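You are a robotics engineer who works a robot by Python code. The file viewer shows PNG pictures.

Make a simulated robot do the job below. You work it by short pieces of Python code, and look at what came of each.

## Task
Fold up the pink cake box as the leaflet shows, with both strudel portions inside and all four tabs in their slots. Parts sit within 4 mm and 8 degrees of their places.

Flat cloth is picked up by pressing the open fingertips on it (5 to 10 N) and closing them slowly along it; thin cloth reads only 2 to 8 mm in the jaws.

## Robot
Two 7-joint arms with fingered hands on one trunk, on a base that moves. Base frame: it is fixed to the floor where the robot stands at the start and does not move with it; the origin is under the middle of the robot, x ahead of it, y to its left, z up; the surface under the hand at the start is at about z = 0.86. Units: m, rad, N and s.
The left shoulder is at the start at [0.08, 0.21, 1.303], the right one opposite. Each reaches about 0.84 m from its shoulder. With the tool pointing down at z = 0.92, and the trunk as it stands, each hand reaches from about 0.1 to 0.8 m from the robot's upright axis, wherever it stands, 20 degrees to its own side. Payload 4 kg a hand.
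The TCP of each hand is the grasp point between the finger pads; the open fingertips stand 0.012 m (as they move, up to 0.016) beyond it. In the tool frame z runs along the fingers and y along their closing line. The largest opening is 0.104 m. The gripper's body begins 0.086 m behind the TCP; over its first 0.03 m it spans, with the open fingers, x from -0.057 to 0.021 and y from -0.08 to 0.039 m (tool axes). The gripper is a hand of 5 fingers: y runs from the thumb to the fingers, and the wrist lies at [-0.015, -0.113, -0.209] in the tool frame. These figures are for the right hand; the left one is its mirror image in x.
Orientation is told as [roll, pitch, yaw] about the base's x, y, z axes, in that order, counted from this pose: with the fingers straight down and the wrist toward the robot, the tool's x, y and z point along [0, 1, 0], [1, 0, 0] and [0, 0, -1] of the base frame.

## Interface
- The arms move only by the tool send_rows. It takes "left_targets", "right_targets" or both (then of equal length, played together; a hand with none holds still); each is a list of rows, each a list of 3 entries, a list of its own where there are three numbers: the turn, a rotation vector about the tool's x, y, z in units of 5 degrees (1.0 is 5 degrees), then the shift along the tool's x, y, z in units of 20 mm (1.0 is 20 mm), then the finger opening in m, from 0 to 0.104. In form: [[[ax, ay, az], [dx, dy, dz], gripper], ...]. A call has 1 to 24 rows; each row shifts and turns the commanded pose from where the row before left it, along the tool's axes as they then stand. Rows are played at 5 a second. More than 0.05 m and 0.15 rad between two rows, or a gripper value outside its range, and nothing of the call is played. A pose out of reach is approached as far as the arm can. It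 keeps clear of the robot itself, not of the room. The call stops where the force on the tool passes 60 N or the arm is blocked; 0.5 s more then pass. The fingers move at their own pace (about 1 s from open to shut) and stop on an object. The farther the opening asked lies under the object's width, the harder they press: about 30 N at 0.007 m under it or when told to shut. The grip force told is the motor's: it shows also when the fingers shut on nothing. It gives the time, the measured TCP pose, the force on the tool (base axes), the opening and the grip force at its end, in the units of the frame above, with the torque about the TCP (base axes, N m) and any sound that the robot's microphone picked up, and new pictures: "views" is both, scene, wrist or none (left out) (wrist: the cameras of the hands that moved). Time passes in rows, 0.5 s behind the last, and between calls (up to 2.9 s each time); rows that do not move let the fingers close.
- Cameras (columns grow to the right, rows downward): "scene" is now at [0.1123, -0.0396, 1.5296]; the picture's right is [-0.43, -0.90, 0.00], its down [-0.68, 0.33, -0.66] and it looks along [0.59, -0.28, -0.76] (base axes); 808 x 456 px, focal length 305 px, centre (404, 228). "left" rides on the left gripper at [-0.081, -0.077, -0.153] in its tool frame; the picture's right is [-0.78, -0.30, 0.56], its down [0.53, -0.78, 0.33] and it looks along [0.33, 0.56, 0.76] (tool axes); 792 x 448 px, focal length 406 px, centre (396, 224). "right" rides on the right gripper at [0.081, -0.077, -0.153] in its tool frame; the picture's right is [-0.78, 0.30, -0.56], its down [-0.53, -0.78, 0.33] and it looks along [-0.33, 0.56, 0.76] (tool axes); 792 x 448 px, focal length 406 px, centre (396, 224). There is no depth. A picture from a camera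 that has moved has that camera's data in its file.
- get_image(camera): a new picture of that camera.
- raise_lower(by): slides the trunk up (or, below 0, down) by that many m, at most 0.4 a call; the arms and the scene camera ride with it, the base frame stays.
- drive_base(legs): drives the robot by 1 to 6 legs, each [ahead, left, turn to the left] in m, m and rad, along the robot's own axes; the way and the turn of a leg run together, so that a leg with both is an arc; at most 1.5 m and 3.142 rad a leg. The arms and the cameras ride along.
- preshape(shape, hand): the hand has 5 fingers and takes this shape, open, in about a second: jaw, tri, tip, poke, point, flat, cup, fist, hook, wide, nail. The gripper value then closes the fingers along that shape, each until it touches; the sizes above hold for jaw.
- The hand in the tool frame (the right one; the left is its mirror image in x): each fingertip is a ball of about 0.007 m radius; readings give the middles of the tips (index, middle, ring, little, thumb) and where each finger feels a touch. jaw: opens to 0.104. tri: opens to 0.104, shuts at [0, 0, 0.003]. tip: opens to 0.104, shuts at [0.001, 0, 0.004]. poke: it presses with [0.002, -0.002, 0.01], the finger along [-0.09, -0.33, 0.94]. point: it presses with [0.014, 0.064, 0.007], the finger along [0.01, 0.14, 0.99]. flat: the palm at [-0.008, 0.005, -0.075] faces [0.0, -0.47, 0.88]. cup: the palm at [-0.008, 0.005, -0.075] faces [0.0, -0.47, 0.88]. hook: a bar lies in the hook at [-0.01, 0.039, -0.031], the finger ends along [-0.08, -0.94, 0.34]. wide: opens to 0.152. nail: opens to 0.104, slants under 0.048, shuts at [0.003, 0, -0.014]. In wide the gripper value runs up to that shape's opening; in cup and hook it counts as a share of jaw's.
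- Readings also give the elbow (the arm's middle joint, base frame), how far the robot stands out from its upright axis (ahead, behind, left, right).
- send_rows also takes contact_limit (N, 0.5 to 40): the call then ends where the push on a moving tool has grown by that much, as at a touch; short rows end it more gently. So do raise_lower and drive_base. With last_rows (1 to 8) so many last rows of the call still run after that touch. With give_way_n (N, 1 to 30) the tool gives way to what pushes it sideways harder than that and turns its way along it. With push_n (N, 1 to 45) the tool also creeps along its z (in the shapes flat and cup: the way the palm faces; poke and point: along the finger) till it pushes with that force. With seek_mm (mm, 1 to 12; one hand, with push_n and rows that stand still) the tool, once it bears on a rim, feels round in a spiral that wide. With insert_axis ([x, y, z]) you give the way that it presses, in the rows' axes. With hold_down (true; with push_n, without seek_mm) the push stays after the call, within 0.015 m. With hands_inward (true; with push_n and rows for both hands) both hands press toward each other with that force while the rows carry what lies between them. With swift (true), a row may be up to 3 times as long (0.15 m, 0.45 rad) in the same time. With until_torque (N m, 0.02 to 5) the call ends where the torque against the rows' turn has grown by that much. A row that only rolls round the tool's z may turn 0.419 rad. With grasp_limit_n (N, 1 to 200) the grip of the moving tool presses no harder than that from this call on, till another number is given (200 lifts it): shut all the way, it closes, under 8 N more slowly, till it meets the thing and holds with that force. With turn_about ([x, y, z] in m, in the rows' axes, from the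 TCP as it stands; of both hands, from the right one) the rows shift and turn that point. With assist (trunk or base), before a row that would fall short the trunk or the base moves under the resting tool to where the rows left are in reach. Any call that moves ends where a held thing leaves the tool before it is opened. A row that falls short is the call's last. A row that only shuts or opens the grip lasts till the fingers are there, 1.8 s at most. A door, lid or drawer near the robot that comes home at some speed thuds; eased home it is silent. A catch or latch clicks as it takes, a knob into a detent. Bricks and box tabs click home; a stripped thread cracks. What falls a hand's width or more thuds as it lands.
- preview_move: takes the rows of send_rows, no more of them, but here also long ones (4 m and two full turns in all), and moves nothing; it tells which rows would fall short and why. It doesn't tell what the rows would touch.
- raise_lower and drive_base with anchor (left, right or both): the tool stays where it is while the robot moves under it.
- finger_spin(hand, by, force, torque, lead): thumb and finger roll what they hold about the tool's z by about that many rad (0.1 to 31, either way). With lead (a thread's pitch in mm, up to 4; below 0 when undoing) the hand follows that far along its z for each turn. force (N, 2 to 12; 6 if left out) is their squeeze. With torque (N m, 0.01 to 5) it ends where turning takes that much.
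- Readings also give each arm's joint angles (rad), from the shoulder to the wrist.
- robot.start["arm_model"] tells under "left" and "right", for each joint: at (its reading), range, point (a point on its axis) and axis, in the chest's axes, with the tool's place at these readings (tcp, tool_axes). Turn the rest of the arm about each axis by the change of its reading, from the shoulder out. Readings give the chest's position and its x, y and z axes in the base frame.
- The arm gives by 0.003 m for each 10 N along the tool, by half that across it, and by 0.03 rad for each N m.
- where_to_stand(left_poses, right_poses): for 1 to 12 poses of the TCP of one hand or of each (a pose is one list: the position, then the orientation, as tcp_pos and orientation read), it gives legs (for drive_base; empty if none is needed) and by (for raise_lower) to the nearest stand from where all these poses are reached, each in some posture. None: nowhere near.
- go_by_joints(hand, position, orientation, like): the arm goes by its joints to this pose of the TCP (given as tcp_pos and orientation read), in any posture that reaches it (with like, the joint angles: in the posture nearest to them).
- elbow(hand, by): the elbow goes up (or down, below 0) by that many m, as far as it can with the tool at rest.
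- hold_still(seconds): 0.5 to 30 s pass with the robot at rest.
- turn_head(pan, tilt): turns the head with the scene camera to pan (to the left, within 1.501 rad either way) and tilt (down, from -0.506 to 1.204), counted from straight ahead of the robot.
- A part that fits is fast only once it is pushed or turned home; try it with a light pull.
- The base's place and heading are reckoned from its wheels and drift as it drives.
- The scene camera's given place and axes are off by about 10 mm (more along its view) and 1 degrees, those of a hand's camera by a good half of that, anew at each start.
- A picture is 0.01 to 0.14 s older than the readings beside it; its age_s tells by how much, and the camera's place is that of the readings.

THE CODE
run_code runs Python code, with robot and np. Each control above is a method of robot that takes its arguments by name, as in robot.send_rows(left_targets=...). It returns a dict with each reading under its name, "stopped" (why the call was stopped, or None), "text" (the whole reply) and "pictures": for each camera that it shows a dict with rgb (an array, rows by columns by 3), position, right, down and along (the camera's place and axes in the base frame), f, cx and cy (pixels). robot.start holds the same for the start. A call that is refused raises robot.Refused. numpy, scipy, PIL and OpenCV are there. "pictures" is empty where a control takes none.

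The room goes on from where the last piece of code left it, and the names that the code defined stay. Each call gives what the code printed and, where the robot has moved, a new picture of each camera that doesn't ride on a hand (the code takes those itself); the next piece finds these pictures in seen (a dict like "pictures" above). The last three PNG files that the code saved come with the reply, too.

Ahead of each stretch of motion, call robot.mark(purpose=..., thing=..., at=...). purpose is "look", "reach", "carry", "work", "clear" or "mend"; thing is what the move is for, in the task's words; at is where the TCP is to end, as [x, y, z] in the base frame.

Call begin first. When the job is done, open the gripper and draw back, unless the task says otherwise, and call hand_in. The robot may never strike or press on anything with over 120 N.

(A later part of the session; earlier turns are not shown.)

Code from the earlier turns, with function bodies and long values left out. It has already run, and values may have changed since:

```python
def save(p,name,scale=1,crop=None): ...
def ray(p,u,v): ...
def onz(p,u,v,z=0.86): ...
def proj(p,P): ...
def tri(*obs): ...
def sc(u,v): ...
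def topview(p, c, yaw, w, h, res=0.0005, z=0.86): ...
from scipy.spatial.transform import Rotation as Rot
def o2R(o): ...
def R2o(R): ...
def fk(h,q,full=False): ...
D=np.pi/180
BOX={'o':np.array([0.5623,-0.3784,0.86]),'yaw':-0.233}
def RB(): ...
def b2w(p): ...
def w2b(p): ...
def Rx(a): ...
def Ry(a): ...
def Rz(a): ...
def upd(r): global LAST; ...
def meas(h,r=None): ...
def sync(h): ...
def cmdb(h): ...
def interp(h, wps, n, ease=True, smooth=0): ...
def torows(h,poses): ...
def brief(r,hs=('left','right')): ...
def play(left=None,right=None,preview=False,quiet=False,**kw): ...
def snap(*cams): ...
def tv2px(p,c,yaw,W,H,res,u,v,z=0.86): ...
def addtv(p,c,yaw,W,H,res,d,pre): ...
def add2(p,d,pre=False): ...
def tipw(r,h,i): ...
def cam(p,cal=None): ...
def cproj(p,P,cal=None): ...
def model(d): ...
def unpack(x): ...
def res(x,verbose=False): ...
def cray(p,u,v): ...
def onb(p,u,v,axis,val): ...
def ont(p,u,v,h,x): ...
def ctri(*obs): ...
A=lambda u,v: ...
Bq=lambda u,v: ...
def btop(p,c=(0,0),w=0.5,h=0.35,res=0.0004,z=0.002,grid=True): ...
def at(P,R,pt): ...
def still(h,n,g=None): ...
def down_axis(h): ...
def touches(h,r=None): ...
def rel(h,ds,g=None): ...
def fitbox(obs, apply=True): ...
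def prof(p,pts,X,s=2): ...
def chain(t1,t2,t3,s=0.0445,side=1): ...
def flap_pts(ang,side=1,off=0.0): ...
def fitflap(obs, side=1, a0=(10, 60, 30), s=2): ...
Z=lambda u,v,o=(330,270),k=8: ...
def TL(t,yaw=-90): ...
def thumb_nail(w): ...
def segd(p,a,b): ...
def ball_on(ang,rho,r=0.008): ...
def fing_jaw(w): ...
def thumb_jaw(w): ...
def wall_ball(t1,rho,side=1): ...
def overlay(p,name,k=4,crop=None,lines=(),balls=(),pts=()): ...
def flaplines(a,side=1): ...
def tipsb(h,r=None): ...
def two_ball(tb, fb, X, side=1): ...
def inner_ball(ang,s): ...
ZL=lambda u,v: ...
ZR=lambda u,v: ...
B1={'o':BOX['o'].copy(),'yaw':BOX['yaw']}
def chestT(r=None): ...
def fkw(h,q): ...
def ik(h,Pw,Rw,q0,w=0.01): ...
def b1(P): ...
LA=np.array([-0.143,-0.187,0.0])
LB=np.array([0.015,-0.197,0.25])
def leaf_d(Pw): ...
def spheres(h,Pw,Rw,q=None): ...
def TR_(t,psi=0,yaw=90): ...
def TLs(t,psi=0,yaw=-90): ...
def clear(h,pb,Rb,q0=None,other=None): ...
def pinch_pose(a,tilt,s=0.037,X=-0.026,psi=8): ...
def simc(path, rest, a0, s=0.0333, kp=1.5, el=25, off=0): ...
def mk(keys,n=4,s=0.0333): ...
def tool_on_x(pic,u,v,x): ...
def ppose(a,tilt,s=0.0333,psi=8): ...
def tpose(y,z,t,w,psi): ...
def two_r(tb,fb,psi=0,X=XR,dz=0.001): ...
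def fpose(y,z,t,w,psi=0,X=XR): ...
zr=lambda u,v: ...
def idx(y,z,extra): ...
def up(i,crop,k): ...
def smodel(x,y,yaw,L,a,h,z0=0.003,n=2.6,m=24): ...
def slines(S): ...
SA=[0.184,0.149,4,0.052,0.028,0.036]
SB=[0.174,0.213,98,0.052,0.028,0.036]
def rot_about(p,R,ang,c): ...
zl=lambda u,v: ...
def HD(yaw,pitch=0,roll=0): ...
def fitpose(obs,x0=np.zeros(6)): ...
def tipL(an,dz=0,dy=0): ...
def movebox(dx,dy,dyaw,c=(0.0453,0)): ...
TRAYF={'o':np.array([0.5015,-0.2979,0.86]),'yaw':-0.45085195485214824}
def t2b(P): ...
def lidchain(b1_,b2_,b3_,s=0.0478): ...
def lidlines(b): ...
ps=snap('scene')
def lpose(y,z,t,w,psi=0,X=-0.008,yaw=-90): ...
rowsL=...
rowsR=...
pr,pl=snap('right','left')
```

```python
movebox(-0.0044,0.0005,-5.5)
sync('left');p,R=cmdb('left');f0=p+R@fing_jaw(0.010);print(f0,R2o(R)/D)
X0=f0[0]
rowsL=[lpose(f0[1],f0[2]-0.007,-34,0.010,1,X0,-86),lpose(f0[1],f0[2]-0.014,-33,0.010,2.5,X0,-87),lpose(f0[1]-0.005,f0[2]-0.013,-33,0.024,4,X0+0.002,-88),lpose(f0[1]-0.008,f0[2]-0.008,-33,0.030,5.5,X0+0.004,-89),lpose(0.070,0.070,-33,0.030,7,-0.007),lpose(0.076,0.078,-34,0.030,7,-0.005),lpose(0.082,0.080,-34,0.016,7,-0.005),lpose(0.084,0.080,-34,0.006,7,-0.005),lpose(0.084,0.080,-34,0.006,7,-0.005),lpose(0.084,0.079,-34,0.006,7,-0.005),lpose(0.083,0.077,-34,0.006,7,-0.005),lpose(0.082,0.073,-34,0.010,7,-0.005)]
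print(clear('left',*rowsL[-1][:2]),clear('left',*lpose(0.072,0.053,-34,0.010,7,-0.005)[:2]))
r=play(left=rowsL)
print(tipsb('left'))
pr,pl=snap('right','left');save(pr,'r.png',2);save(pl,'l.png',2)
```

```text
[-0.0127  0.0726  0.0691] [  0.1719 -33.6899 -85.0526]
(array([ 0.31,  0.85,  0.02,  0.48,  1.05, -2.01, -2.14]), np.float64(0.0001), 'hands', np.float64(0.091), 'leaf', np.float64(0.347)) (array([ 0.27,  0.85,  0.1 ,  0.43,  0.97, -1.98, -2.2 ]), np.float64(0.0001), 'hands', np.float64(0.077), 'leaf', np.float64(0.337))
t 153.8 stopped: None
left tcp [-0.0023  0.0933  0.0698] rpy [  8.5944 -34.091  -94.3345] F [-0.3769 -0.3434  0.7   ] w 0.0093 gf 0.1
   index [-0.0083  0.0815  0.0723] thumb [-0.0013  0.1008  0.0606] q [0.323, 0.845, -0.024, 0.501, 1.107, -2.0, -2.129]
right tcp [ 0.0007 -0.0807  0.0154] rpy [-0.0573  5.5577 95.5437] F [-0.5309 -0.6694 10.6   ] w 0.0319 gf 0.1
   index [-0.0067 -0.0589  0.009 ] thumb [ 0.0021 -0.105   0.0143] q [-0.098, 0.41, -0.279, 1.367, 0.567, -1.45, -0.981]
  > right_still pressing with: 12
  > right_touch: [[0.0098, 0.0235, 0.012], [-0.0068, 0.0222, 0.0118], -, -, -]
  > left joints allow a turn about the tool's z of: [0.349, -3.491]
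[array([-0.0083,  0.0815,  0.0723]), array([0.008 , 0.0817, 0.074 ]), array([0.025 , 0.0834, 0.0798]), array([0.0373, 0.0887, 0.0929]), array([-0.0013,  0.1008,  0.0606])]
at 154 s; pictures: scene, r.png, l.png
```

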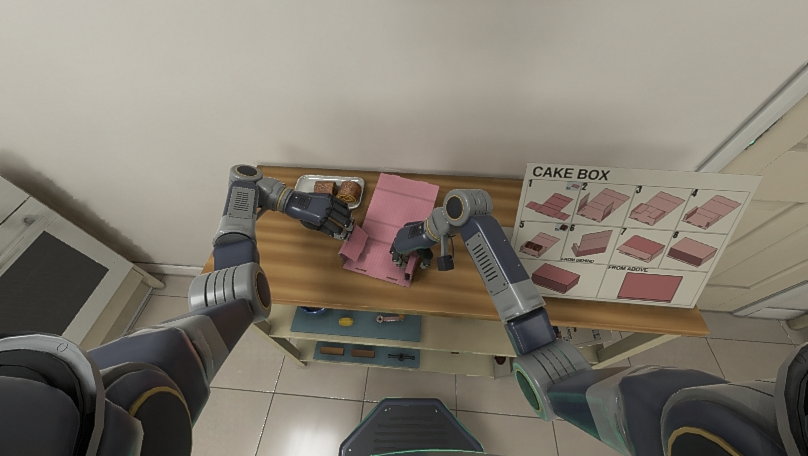

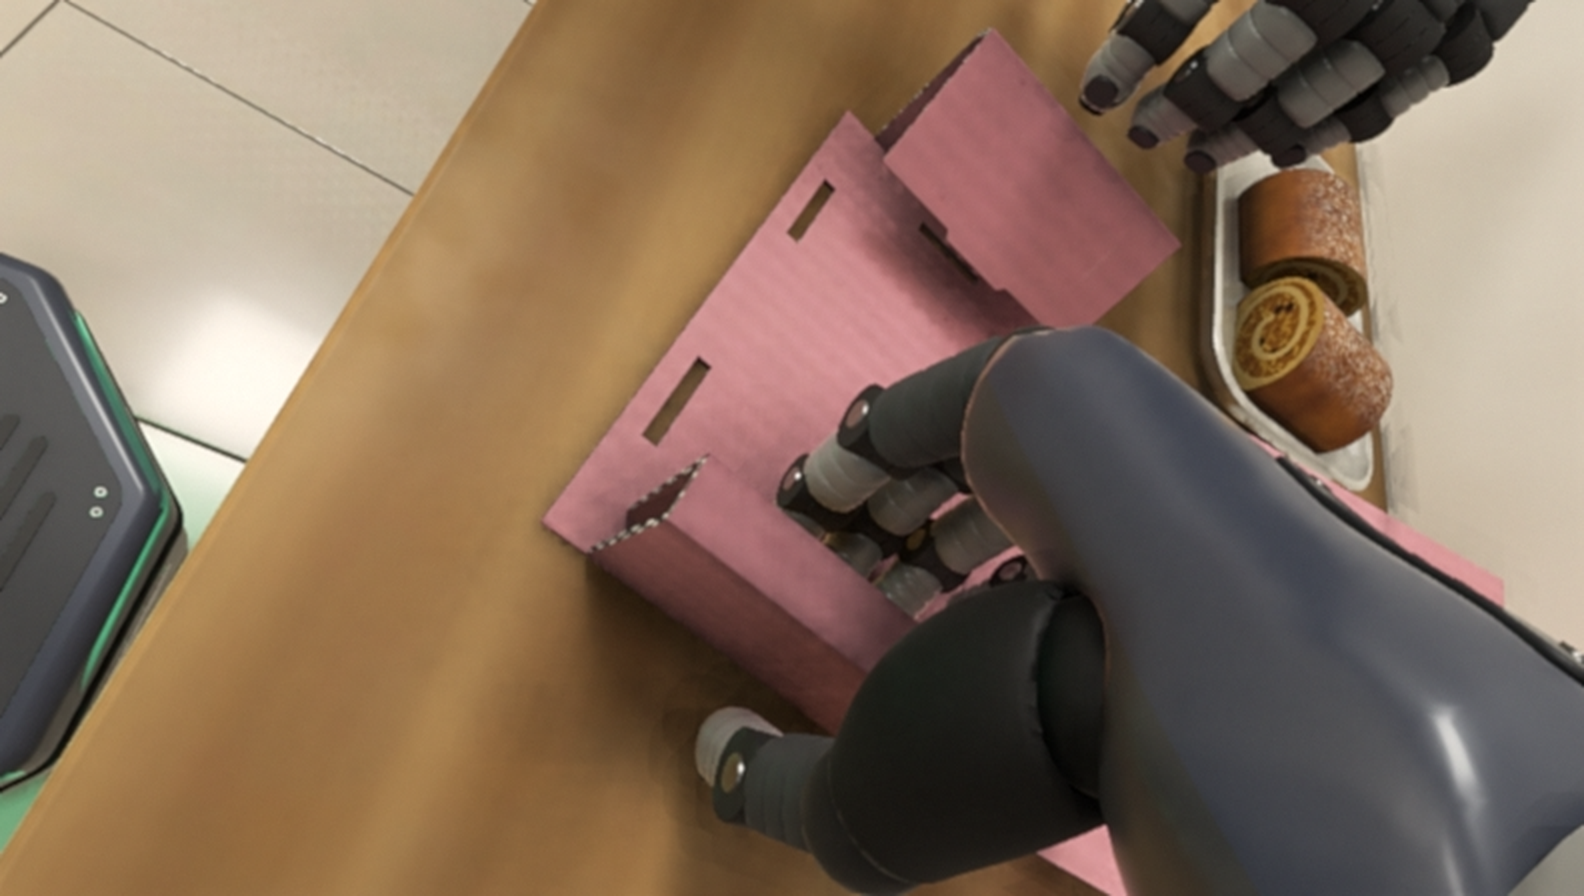

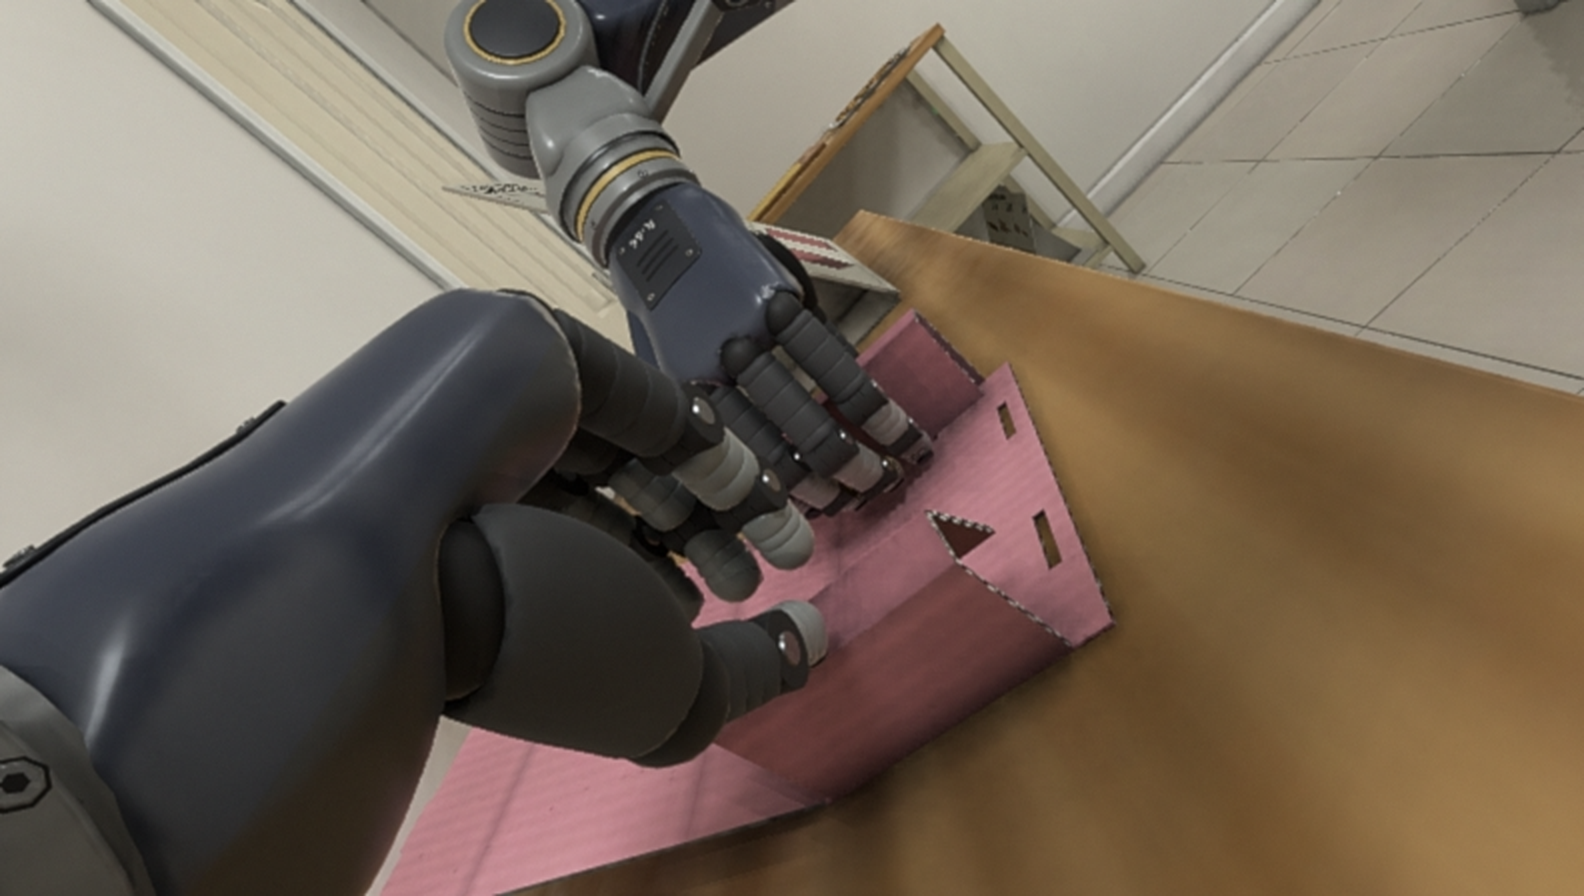

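```python
fitbox([(pr,'FR',541,521),(pr,'FL',849,110),(pr,'SFR',677,401),(pr,'SFL',811,210),(pr,'SL',948,253),(pr,'RRF',590,553),(pr,'LRF',875,139)],apply=False)
fitbox([(pl,'FR',1007,362),(pl,'FL',1114,623),(pl,'SFR',1006,420),(pl,'SFL',1047,539),(pl,'LRF',1073,646),(pl,'LRB',830,801)])
a=fitflap([(pl,[('FR',1007,362),('FL',1114,623),('SFL',1047,539),('LRF',1073,646),('c2f',956,559),('c3f',928,512),('ef',994,529)]),
           (pr,[('FR',541,521),('FL',849,110),('SFL',811,210),('SL',948,253),('LRF',875,139),('c3f',992,30),('c3b',1181,245),('ef',885,160)])],1,(85,55,95))
print(chain(*a,s=0.0465)[-1],tipsb('left'))
aR=fitflap([(pr,[('FR',541,521),('FL',849,110),('SFR',677,401),('RRF',590,553),('c2f',665,518),('c3f',707,457),('ef',627,513)]),(pl,[('FR',1007,362),('FL',1114,623),('SFR',1006,420),('c2f',914,311),('ef',981,397)])],-1,(88,88,93))
```

```text
shift [-0.0001 -0.      0.    ] dyaw -0.49904953420076076 res [ 0.8  0.5  0.1 -0.3  0.7 -0.   0.7 -0.   1.1  0.4 -2.   0.3 -0.2 -1.7]
shift [0.0036 0.0003 0.    ] dyaw -1.0316768597948351 res [-0.  -0.2 -0.7 -0.4  0.2  0.4  0.2  0.2  0.5  0.3  0.2 -0.1]
angles [79.8 52.3 95.6] +- [0.7 2.  1.9] cost 25.5 shifts [array([-0.0002,  0.0006,  0.0004]), array([-0.0038, -0.    , -0.0007])]
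[[0.084, 0.001], [0.0918, 0.0448], [0.082, 0.0557], [0.052, 0.0228]]
[0.0507 0.0213] [array([-0.0134,  0.081 ,  0.0723]), array([0.0029, 0.0814, 0.074 ]), array([0.0199, 0.0835, 0.0798]), array([0.0321, 0.0889, 0.0929]), array([-0.0067,  0.1004,  0.0606])]
angles [88.2 88.4 93.9] +- [0.5 1.8 2. ] cost 14.2 shifts [array([-0.0035, -0.    , -0.0007]), array([0.0002, 0.0009, 0.0004])]
[[-0.084, 0.001], [-0.0854, 0.0455], [-0.0707, 0.0464], [-0.0711, 0.0019]]
at 154 s; pictures: none, as the robot has not moved
```

```python
p,R=cmdb('left');i0=tipsb('left')[0]
def idxl(y,z,extra,dx=0.003): return (p+np.array([dx,y-i0[1],z-i0[2]-extra]),R,0.010)
rows=[idxl(0.0825,0.066,0,0.0015),idxl(0.0828,0.062,0),idxl(0.0812,0.060,0.0005),idxl(0.080,0.058,0.0008),idxl(0.079,0.0563,0.001),idxl(0.078,0.0552,0.001)]
robot.mark(purpose='mend',thing='left side tab of the cake box',at=b2w(rows[-1][0]).tolist())
r=play(left=rows,contact_limit=12)
print(touches('left'))
pr,pl=snap('right','left');save(pr,'r.png',6,(400,0,620,190));save(pl,'l.png',7,(380,220,580,350))
```

```text
t 155.6 stopped: None
left tcp [-0.0057  0.0898  0.0523] rpy [  8.5944 -34.091  -93.4174] F [-0.0754  1.2507  2.8   ] w 0.0113 gf 0.0
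   index [-0.0119  0.0776  0.0563] thumb [-0.0046  0.0993  0.0418] q [0.316, 0.878, -0.037, 0.38, 1.089, -1.951, -2.21]
right tcp [-0.0014 -0.0808  0.0159] rpy [-0.1719  5.4431 96.5754] F [-0.4135  0.095  13.5   ] w 0.0303 gf 0.2
   index [-0.0092 -0.0591  0.0095] thumb [ 0.0004 -0.105   0.0148] q [-0.098, 0.41, -0.279, 1.367, 0.569, -1.449, -0.981]
  > left_touch: [[-0.0074, 0.0094, 0.0083], -, -, -, [-0.0006, -0.0066, 0.0059]]
  > right_still pressing with: 12
  > right_touch: [[0.0097, 0.0235, 0.0115], -, -, -, -]
  > left joints allow a turn about the tool's z of: [0.349, -3.665]
([[-0.0074, 0.0094, 0.0083], None, None, None, [-0.0006, -0.0066, 0.0059]], [array([-0.0125,  0.0772,  0.0499]), None, None, None, array([-0.0052,  0.0919,  0.0437])])
at 156 s; pictures: scene, r.png, l.png
```

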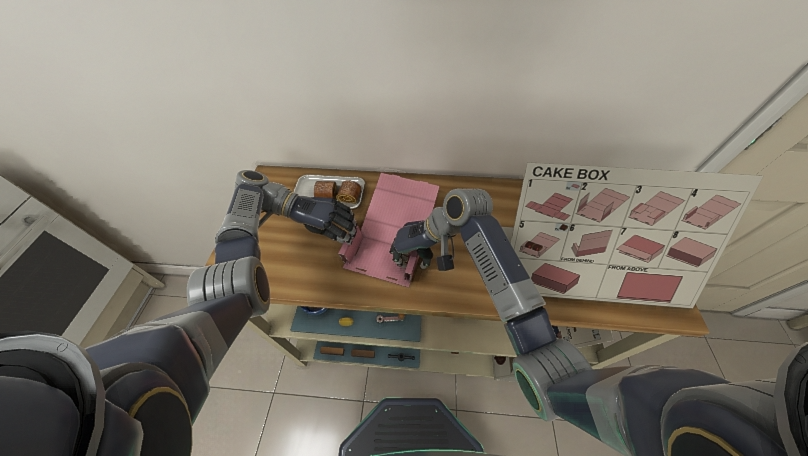

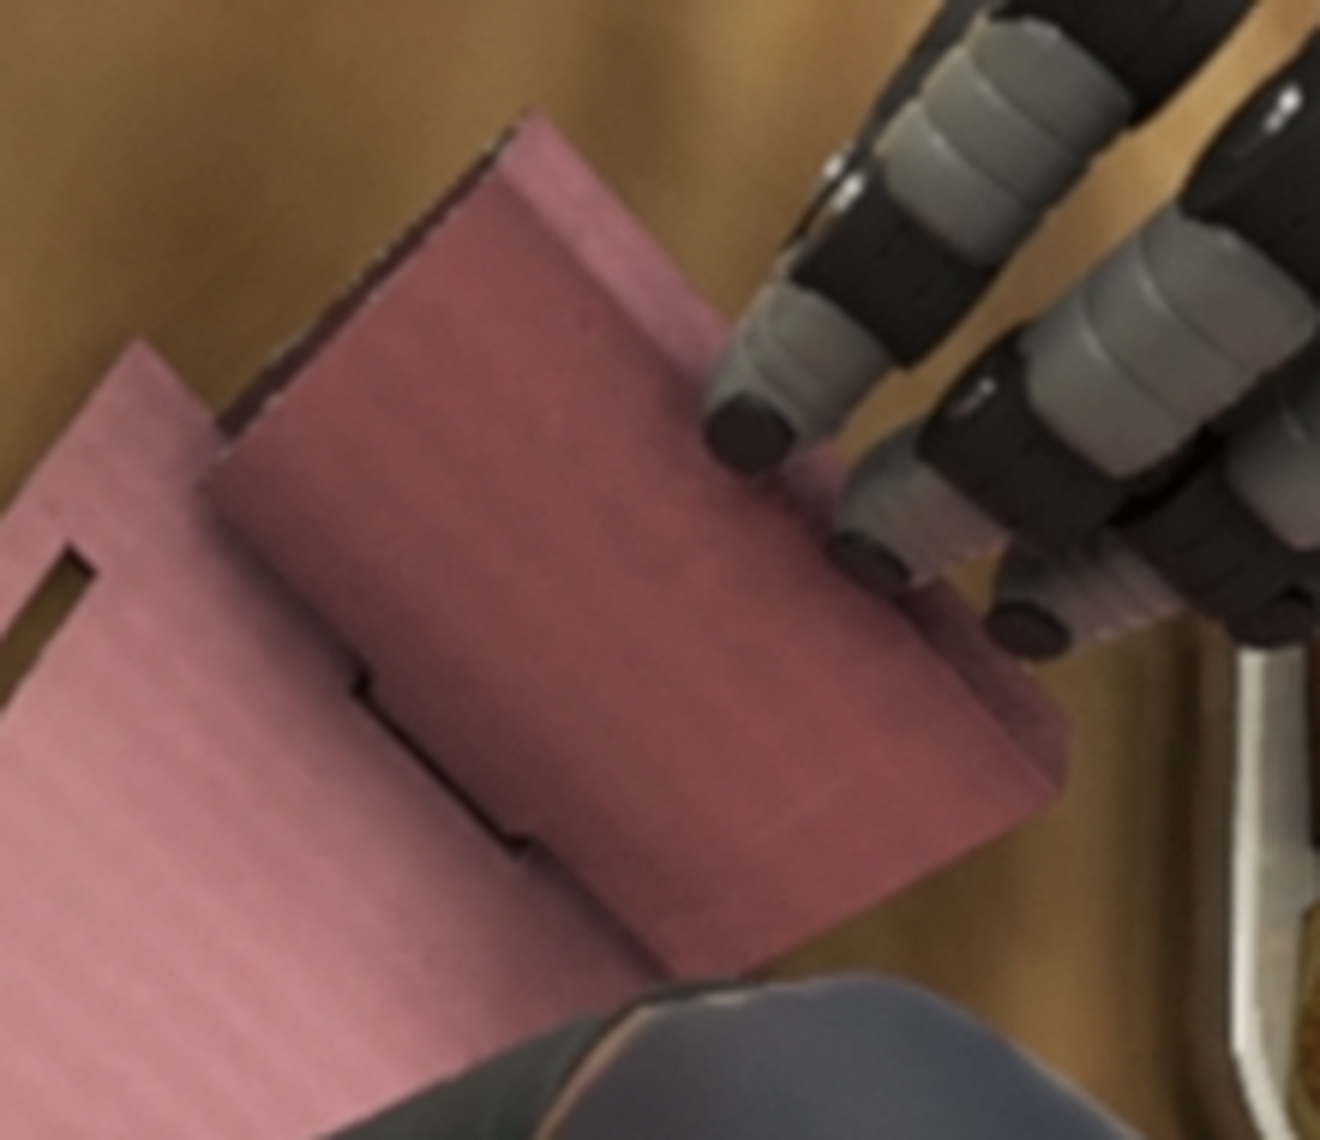

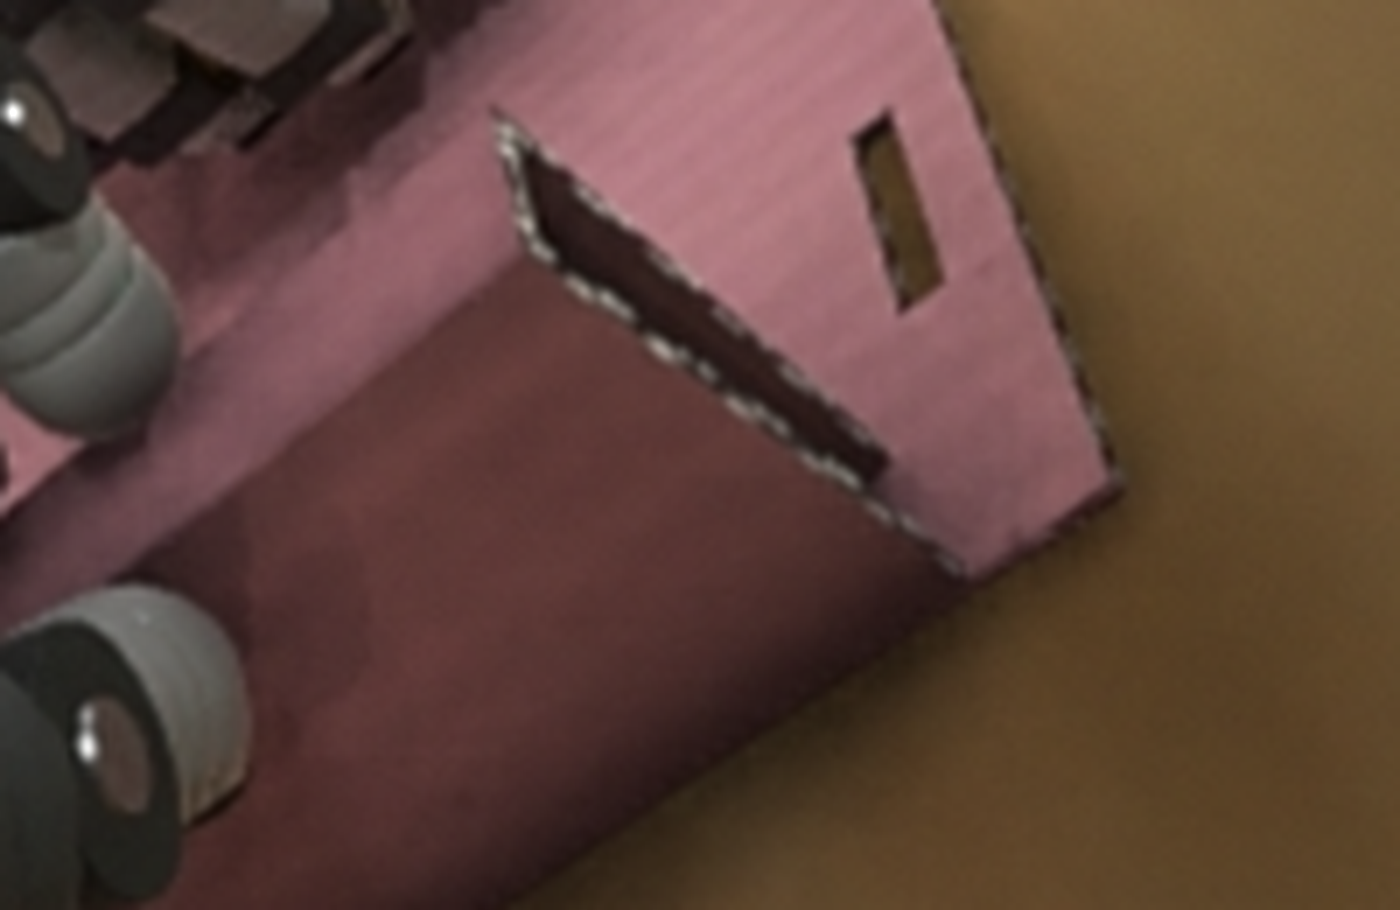

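```python
zr=lambda u,v:Z(u,v,(400,0),6); zl=lambda u,v:Z(u,v,(380,220),7)
a=fitflap([(pl,[('FL',*zl(1122,478)),('SFL',*zl(898,212)),('LRF',*zl(970,575)),('c2f',*zl(535,250)),('c3f',*zl(500,118)),('ef',*zl(890,455))]),
           (pr,[('FR',541,521),('FL',*zr(140,336)),('LRF',*zr(217,422)),('c2f',*zr(530,112)),('c3f',*zr(497,172)),('c3b',*zr(1062,793)),('c2b',*zr(1068,722)),('ef',*zr(200,485))])],1,(82,82,96))
print(chain(*a,s=0.0465)[-1])
```

```text
angles [78.3 90.3 91. ] +- [0.6 1.1 1.3] cost 20.6 shifts [array([-0.0015,  0.0025,  0.0014]), array([-0.0034,  0.0002, -0.0003])]
[[0.084, 0.001], [0.093, 0.0446], [0.0786, 0.0475], [0.0706, 0.0037]]
[0.0702 0.0017]
at 156 s; pictures: none, as the robot has not moved
```

```python
rows=rel('left',[(0,-0.001,-0.0012),(0,-0.0016,-0.0008),(0,-0.0018,-0.0005),(0,-0.0018,-0.0004),(0,-0.0016,-0.0003)])
r=play(left=rows,contact_limit=9)
print(touches('left'))
pr,pl=snap('right','left');save(pr,'r.png',6,(400,0,620,190));save(pl,'l.png',7,(380,220,580,350))
```

```text
t 157.1 stopped: None
left tcp [-0.0055  0.0831  0.0502] rpy [  8.6517 -33.9764 -93.4174] F [-0.2886  2.5331  5.9   ] w 0.0096 gf 0.1
   index [-0.0118  0.071   0.0542] thumb [-0.004   0.0931  0.0398] q [0.304, 0.853, -0.031, 0.417, 1.094, -1.948, -2.19]
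right tcp [-0.0015 -0.0807  0.0159] rpy [-0.1719  5.5577 96.5754] F [ 0.0326 -0.8056 12.7   ] w 0.0302 gf 0.1
   index [-0.0093 -0.0591  0.0095] thumb [ 0.0003 -0.105   0.0148] q [-0.098, 0.41, -0.279, 1.365, 0.569, -1.449, -0.981]
  > left_touch: [[-0.0067, 0.0074, 0.008], -, -, -, [-0.0002, -0.0072, 0.0055]]
  > right_still pressing with: 12
  > right_touch: [[0.0102, 0.0248, 0.0115], [-0.0074, 0.0221, 0.0116], -, -, -]
  > left joints allow a turn about the tool's z of: [0.349, -3.665]
  > heard: click
([[-0.0067, 0.0074, 0.008], None, None, None, [-0.0002, -0.0072, 0.0055]], [array([-0.0116,  0.0724,  0.0469]), None, None, None, array([-0.0047,  0.086 ,  0.0416])])
at 157 s; pictures: scene, r.png, l.png
```

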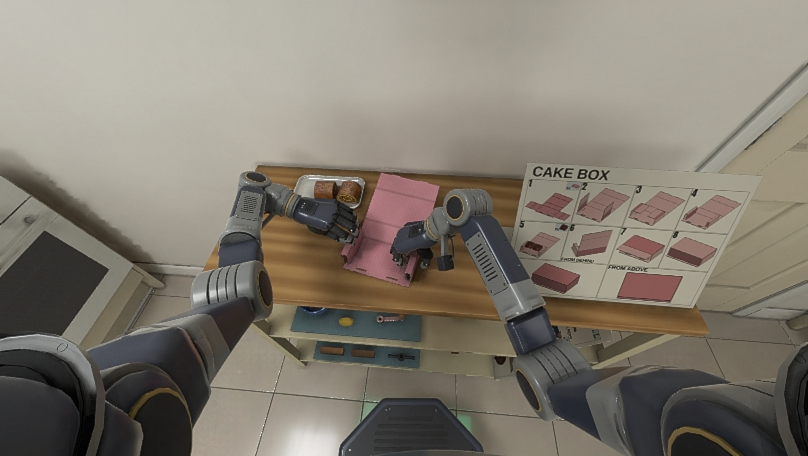

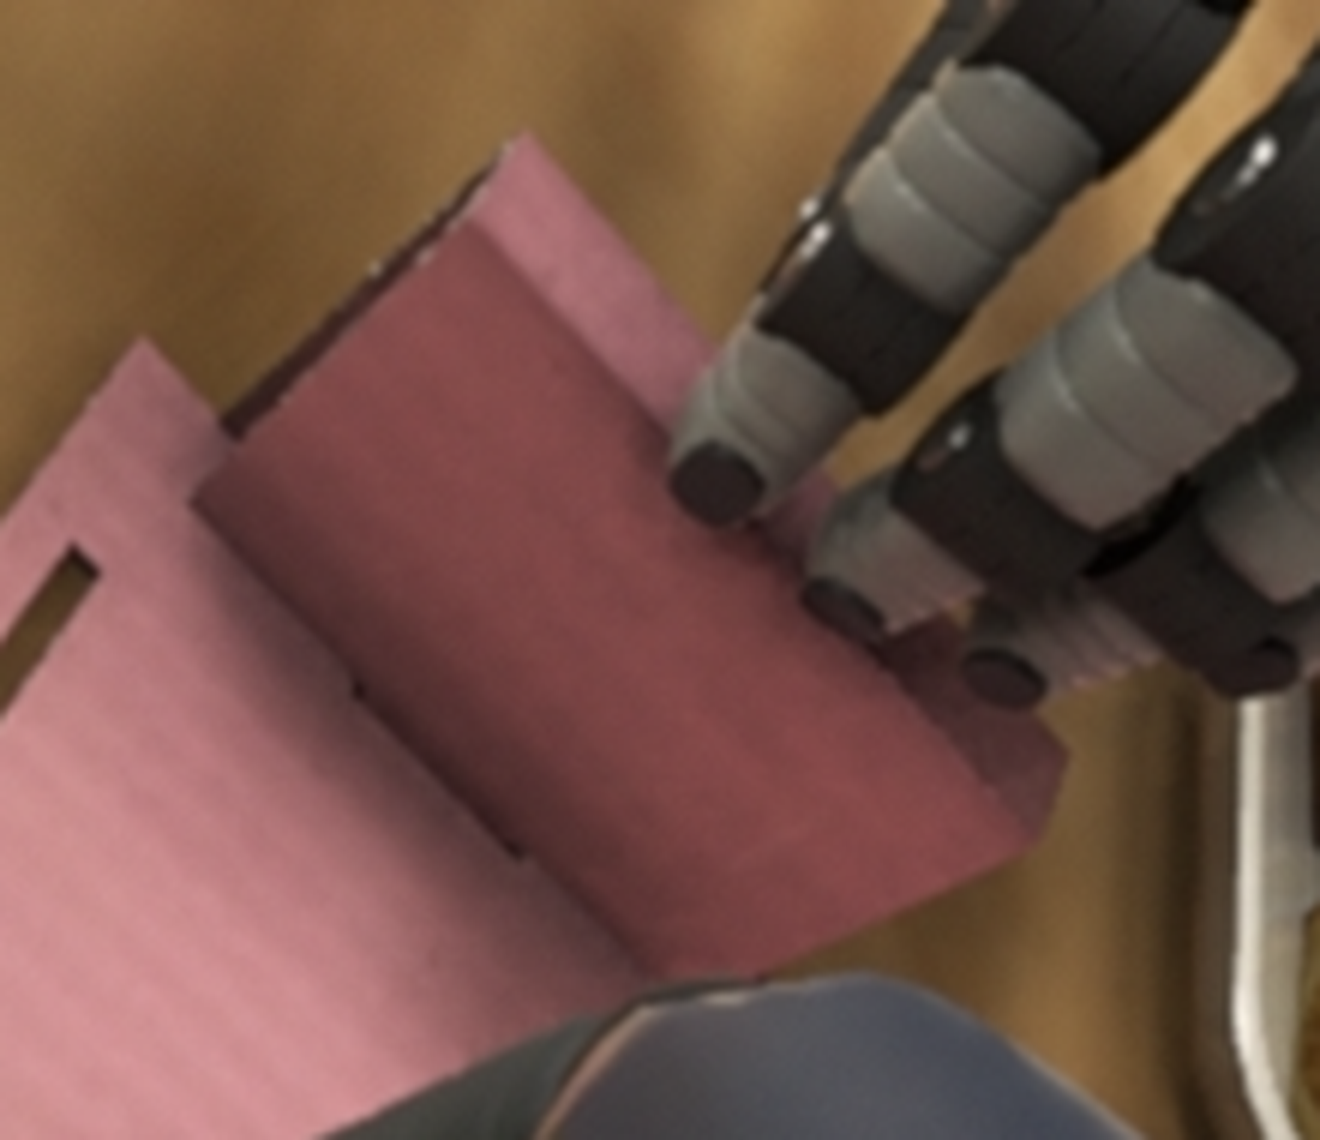

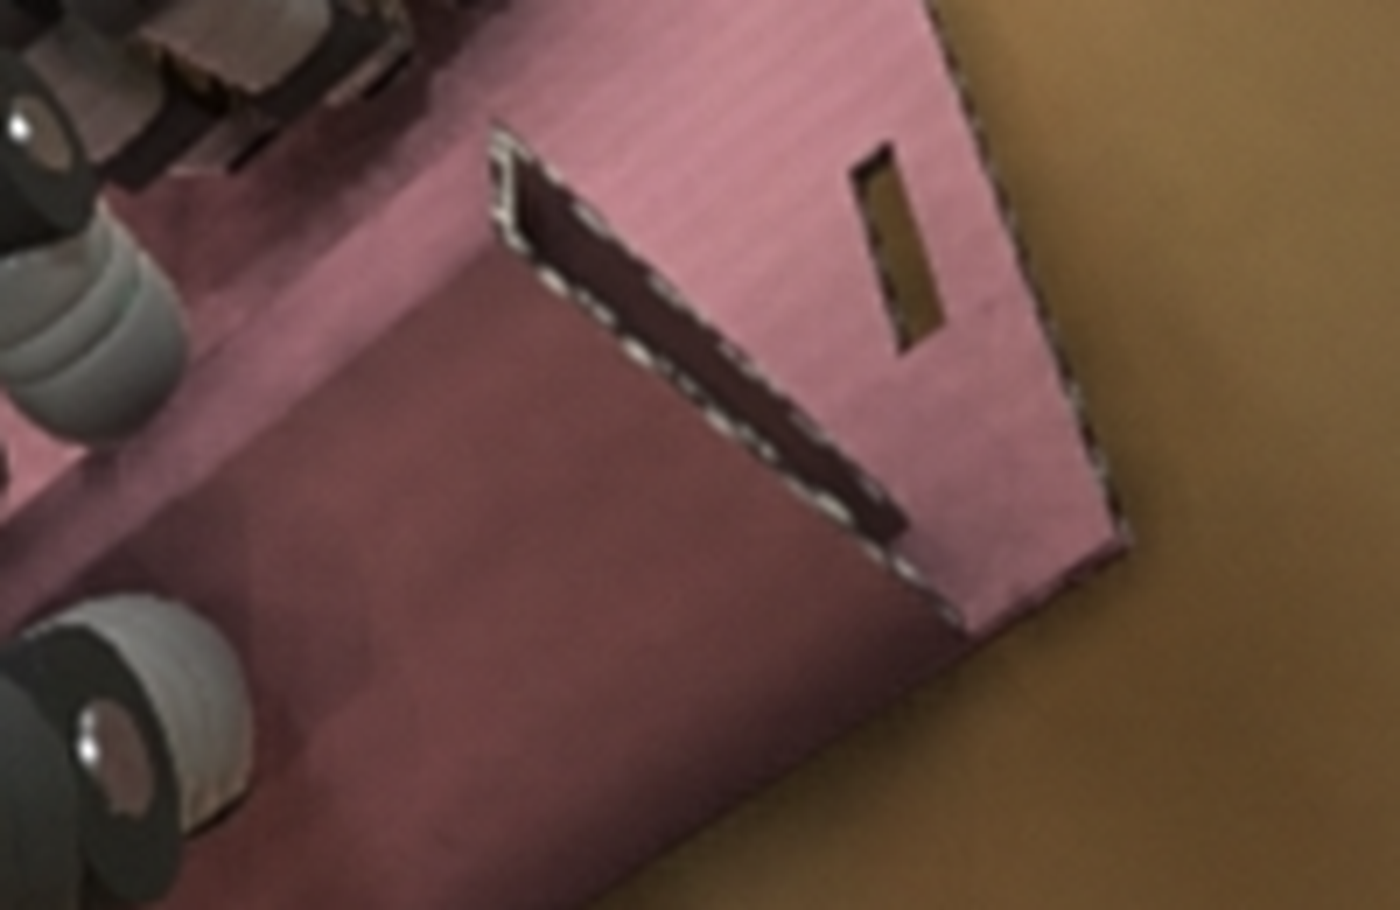

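```python
a=fitflap([(pl,[('FL',*zl(1128,538)),('SFL',*zl(898,249)),('LRF',*zl(970,632)),('c2f',*zl(510,240)),('c3f',*zl(500,128)),('ef',*zl(912,518))]),
           (pr,[('FR',543,521),('FL',*zr(143,334)),('LRF',*zr(222,420)),('c2f',*zr(524,130)),('c3f',*zr(470,213)),('c3b',*zr(1040,838)),('c2b',*zr(1068,752)),('ef',*zr(190,498))])],1,(88,90,92))
print(chain(*a,s=0.0465)[-1])
print(BOX, (BOX['yaw']-TRAYF['yaw'])/D, t2b([SA[0],SA[1],0]),t2b([SB[0],SB[1],0]))
print('robot',w2b([0.0217,-0.2543,0.86]),(-0.248-BOX['yaw'])/D)
Bw=lambda x:w2b(B1['o']+Rot.from_euler('z',B1['yaw']).as_matrix()@np.array(x)).round(3)
print('room wall',Bw([0.24,0,0]),Bw([0.24,0.3,0]),'edge',Bw([-0.2,0,0]),Bw([-0.2,0.3,0]),'leaf',Bw(LA),Bw(LB))
ps=snap('scene');overlay(ps,'s.png',9,(290,160,470,295),lines=lidlines((14,0,0)))
```

```text
angles [85.4 92.9 88.1] +- [0.6 1.1 1.3] cost 18.6 shifts [array([-0.0008,  0.0023,  0.0021]), array([-0.0034,  0.0004, -0.0001])]
[[0.084, 0.001], [0.0875, 0.0454], [0.0728, 0.0458], [0.0701, 0.0014]]
[ 0.0699 -0.0006]
{'o': array([ 0.5087, -0.2986,  0.86  ]), 'yaw': np.float64(-0.5595584817620702)} -6.2284251974638405 [0.1602 0.1648 0.    ] [0.1434 0.2274 0.    ]
robot [-0.4363 -0.221   0.    ] 17.850986076470257
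room wall [ 0.322 -0.009  0.   ] [0.242 0.28  0.   ] edge [-0.102 -0.126  0.   ] [-0.182  0.163  0.   ] leaf [ 0.003 -0.291  0.   ] [ 0.158 -0.259  0.25 ]
at 157 s; pictures: s.png
```

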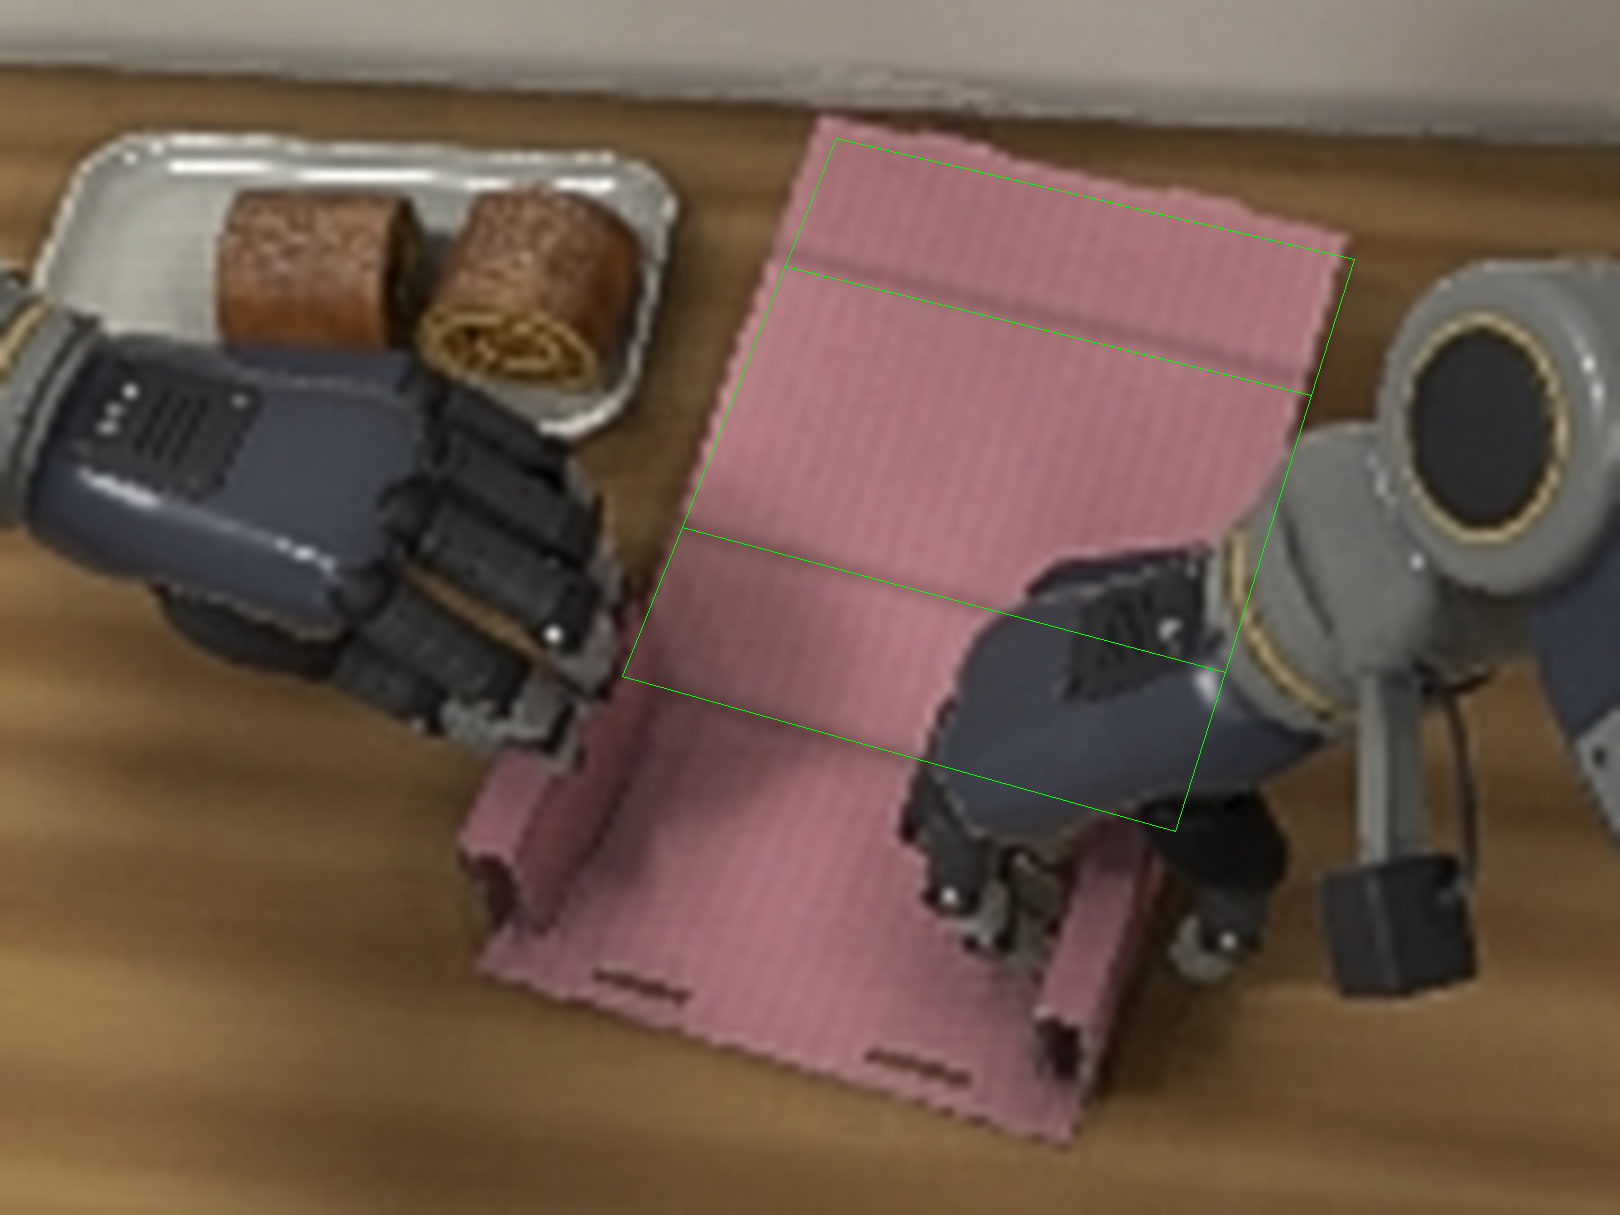

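```python
hd=-0.248;dW=np.array([0.03*np.cos(hd)-0.09*np.sin(hd),0.03*np.sin(hd)+0.09*np.cos(hd),0]);dB=RB().T@dW;print(dB)
A_=t2b([SA[0],SA[1],0]);B_=t2b([SB[0],SB[1],0])
qL0=np.array([0,0.6,0.1,1.1,0.1,-1.1,-0.5]);qR0=np.array([-0.2,0.6,-0.3,1.0,0,-1,0.5])
def tryp(nm,h,P,R,q0,shift=True):
    q,e=ik(h,b2w(np.array(P)-(dB if shift else 0)),RB()@R,q0);print(nm,q.round(2),round(e,4))
tryp('B','left',B_+[0,0,0.02],HD(14),qL0)
for ln in (0,8,15): tryp('A%d'%ln,'left',A_+[0,0,0.022],Rz(10)@Ry(-ln)@HD(-90),qL0)
tryp('boxR','left',[0,-0.035,0.02],HD(0),qL0);tryp('boxL','left',[0,0.03,0.02],HD(0),qL0);tryp('hold','left',[-0.045,0.0,0.016],HD(-20,25),qL0)
tryp('hook','right',[0.2,-0.02,0.02],HD(0),qR0);tryp('top','right',[0.02,-0.02,0.15],HD(0),qR0);tryp('strad','right',[0,0.0,0.03],HD(0),qR0)
tryp('wait','right',[0.13,-0.16,0.10],HD(25),qR0);tryp('wait0','right',[0.13,-0.16,0.10],HD(25),qR0,False)
print(clear('right',np.array([0.13,-0.16,0.10]),HD(25),qR0))
```

```text
[0.001  0.0949 0.    ]
B [-0.14  0.67  0.14  0.95 -0.05 -0.97 -0.05] 0.0001
A0 [-0.03  1.21  0.31  0.03  0.35 -1.22 -1.9 ] 0.1764
A8 [-0.02  1.2   0.33  0.03  0.37 -1.21 -1.99] 0.0686
A15 [-0.03  1.11  0.28  0.19  0.46 -1.25 -2.04] 0.0007
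boxR [-0.52  0.22 -0.2   1.57 -0.21 -1.19  0.43] 0.0002
boxL [-0.37  0.16 -0.14  1.63 -0.11 -1.16  0.21] 0.0002
hold [-0.25 -0.25 -0.12  1.76  0.51 -0.51 -0.63] 0.0002
hook [-0.15  0.67 -0.28  0.97 -0.26 -1.13  0.78] 0.0001
top [-0.33  0.45 -0.34  1.79 -0.39 -1.82  0.81] 0.0001
strad [-0.36  0.26 -0.4   1.58 -0.46 -1.49  1.04] 0.0001
wait [ 0.2   0.34 -0.15  1.71  0.15 -1.41 -0.14] 0.0001
wait0 [ 0.03  0.45 -0.26  1.57  0.04 -1.37  0.13] 0.0001
(array([ 0.03,  0.45, -0.26,  1.57,  0.04, -1.37,  0.13]), np.float64(0.0001), 'hands', np.float64(0.185), 'leaf', np.float64(0.042))
at 157 s; pictures: none, as the robot has not moved
```

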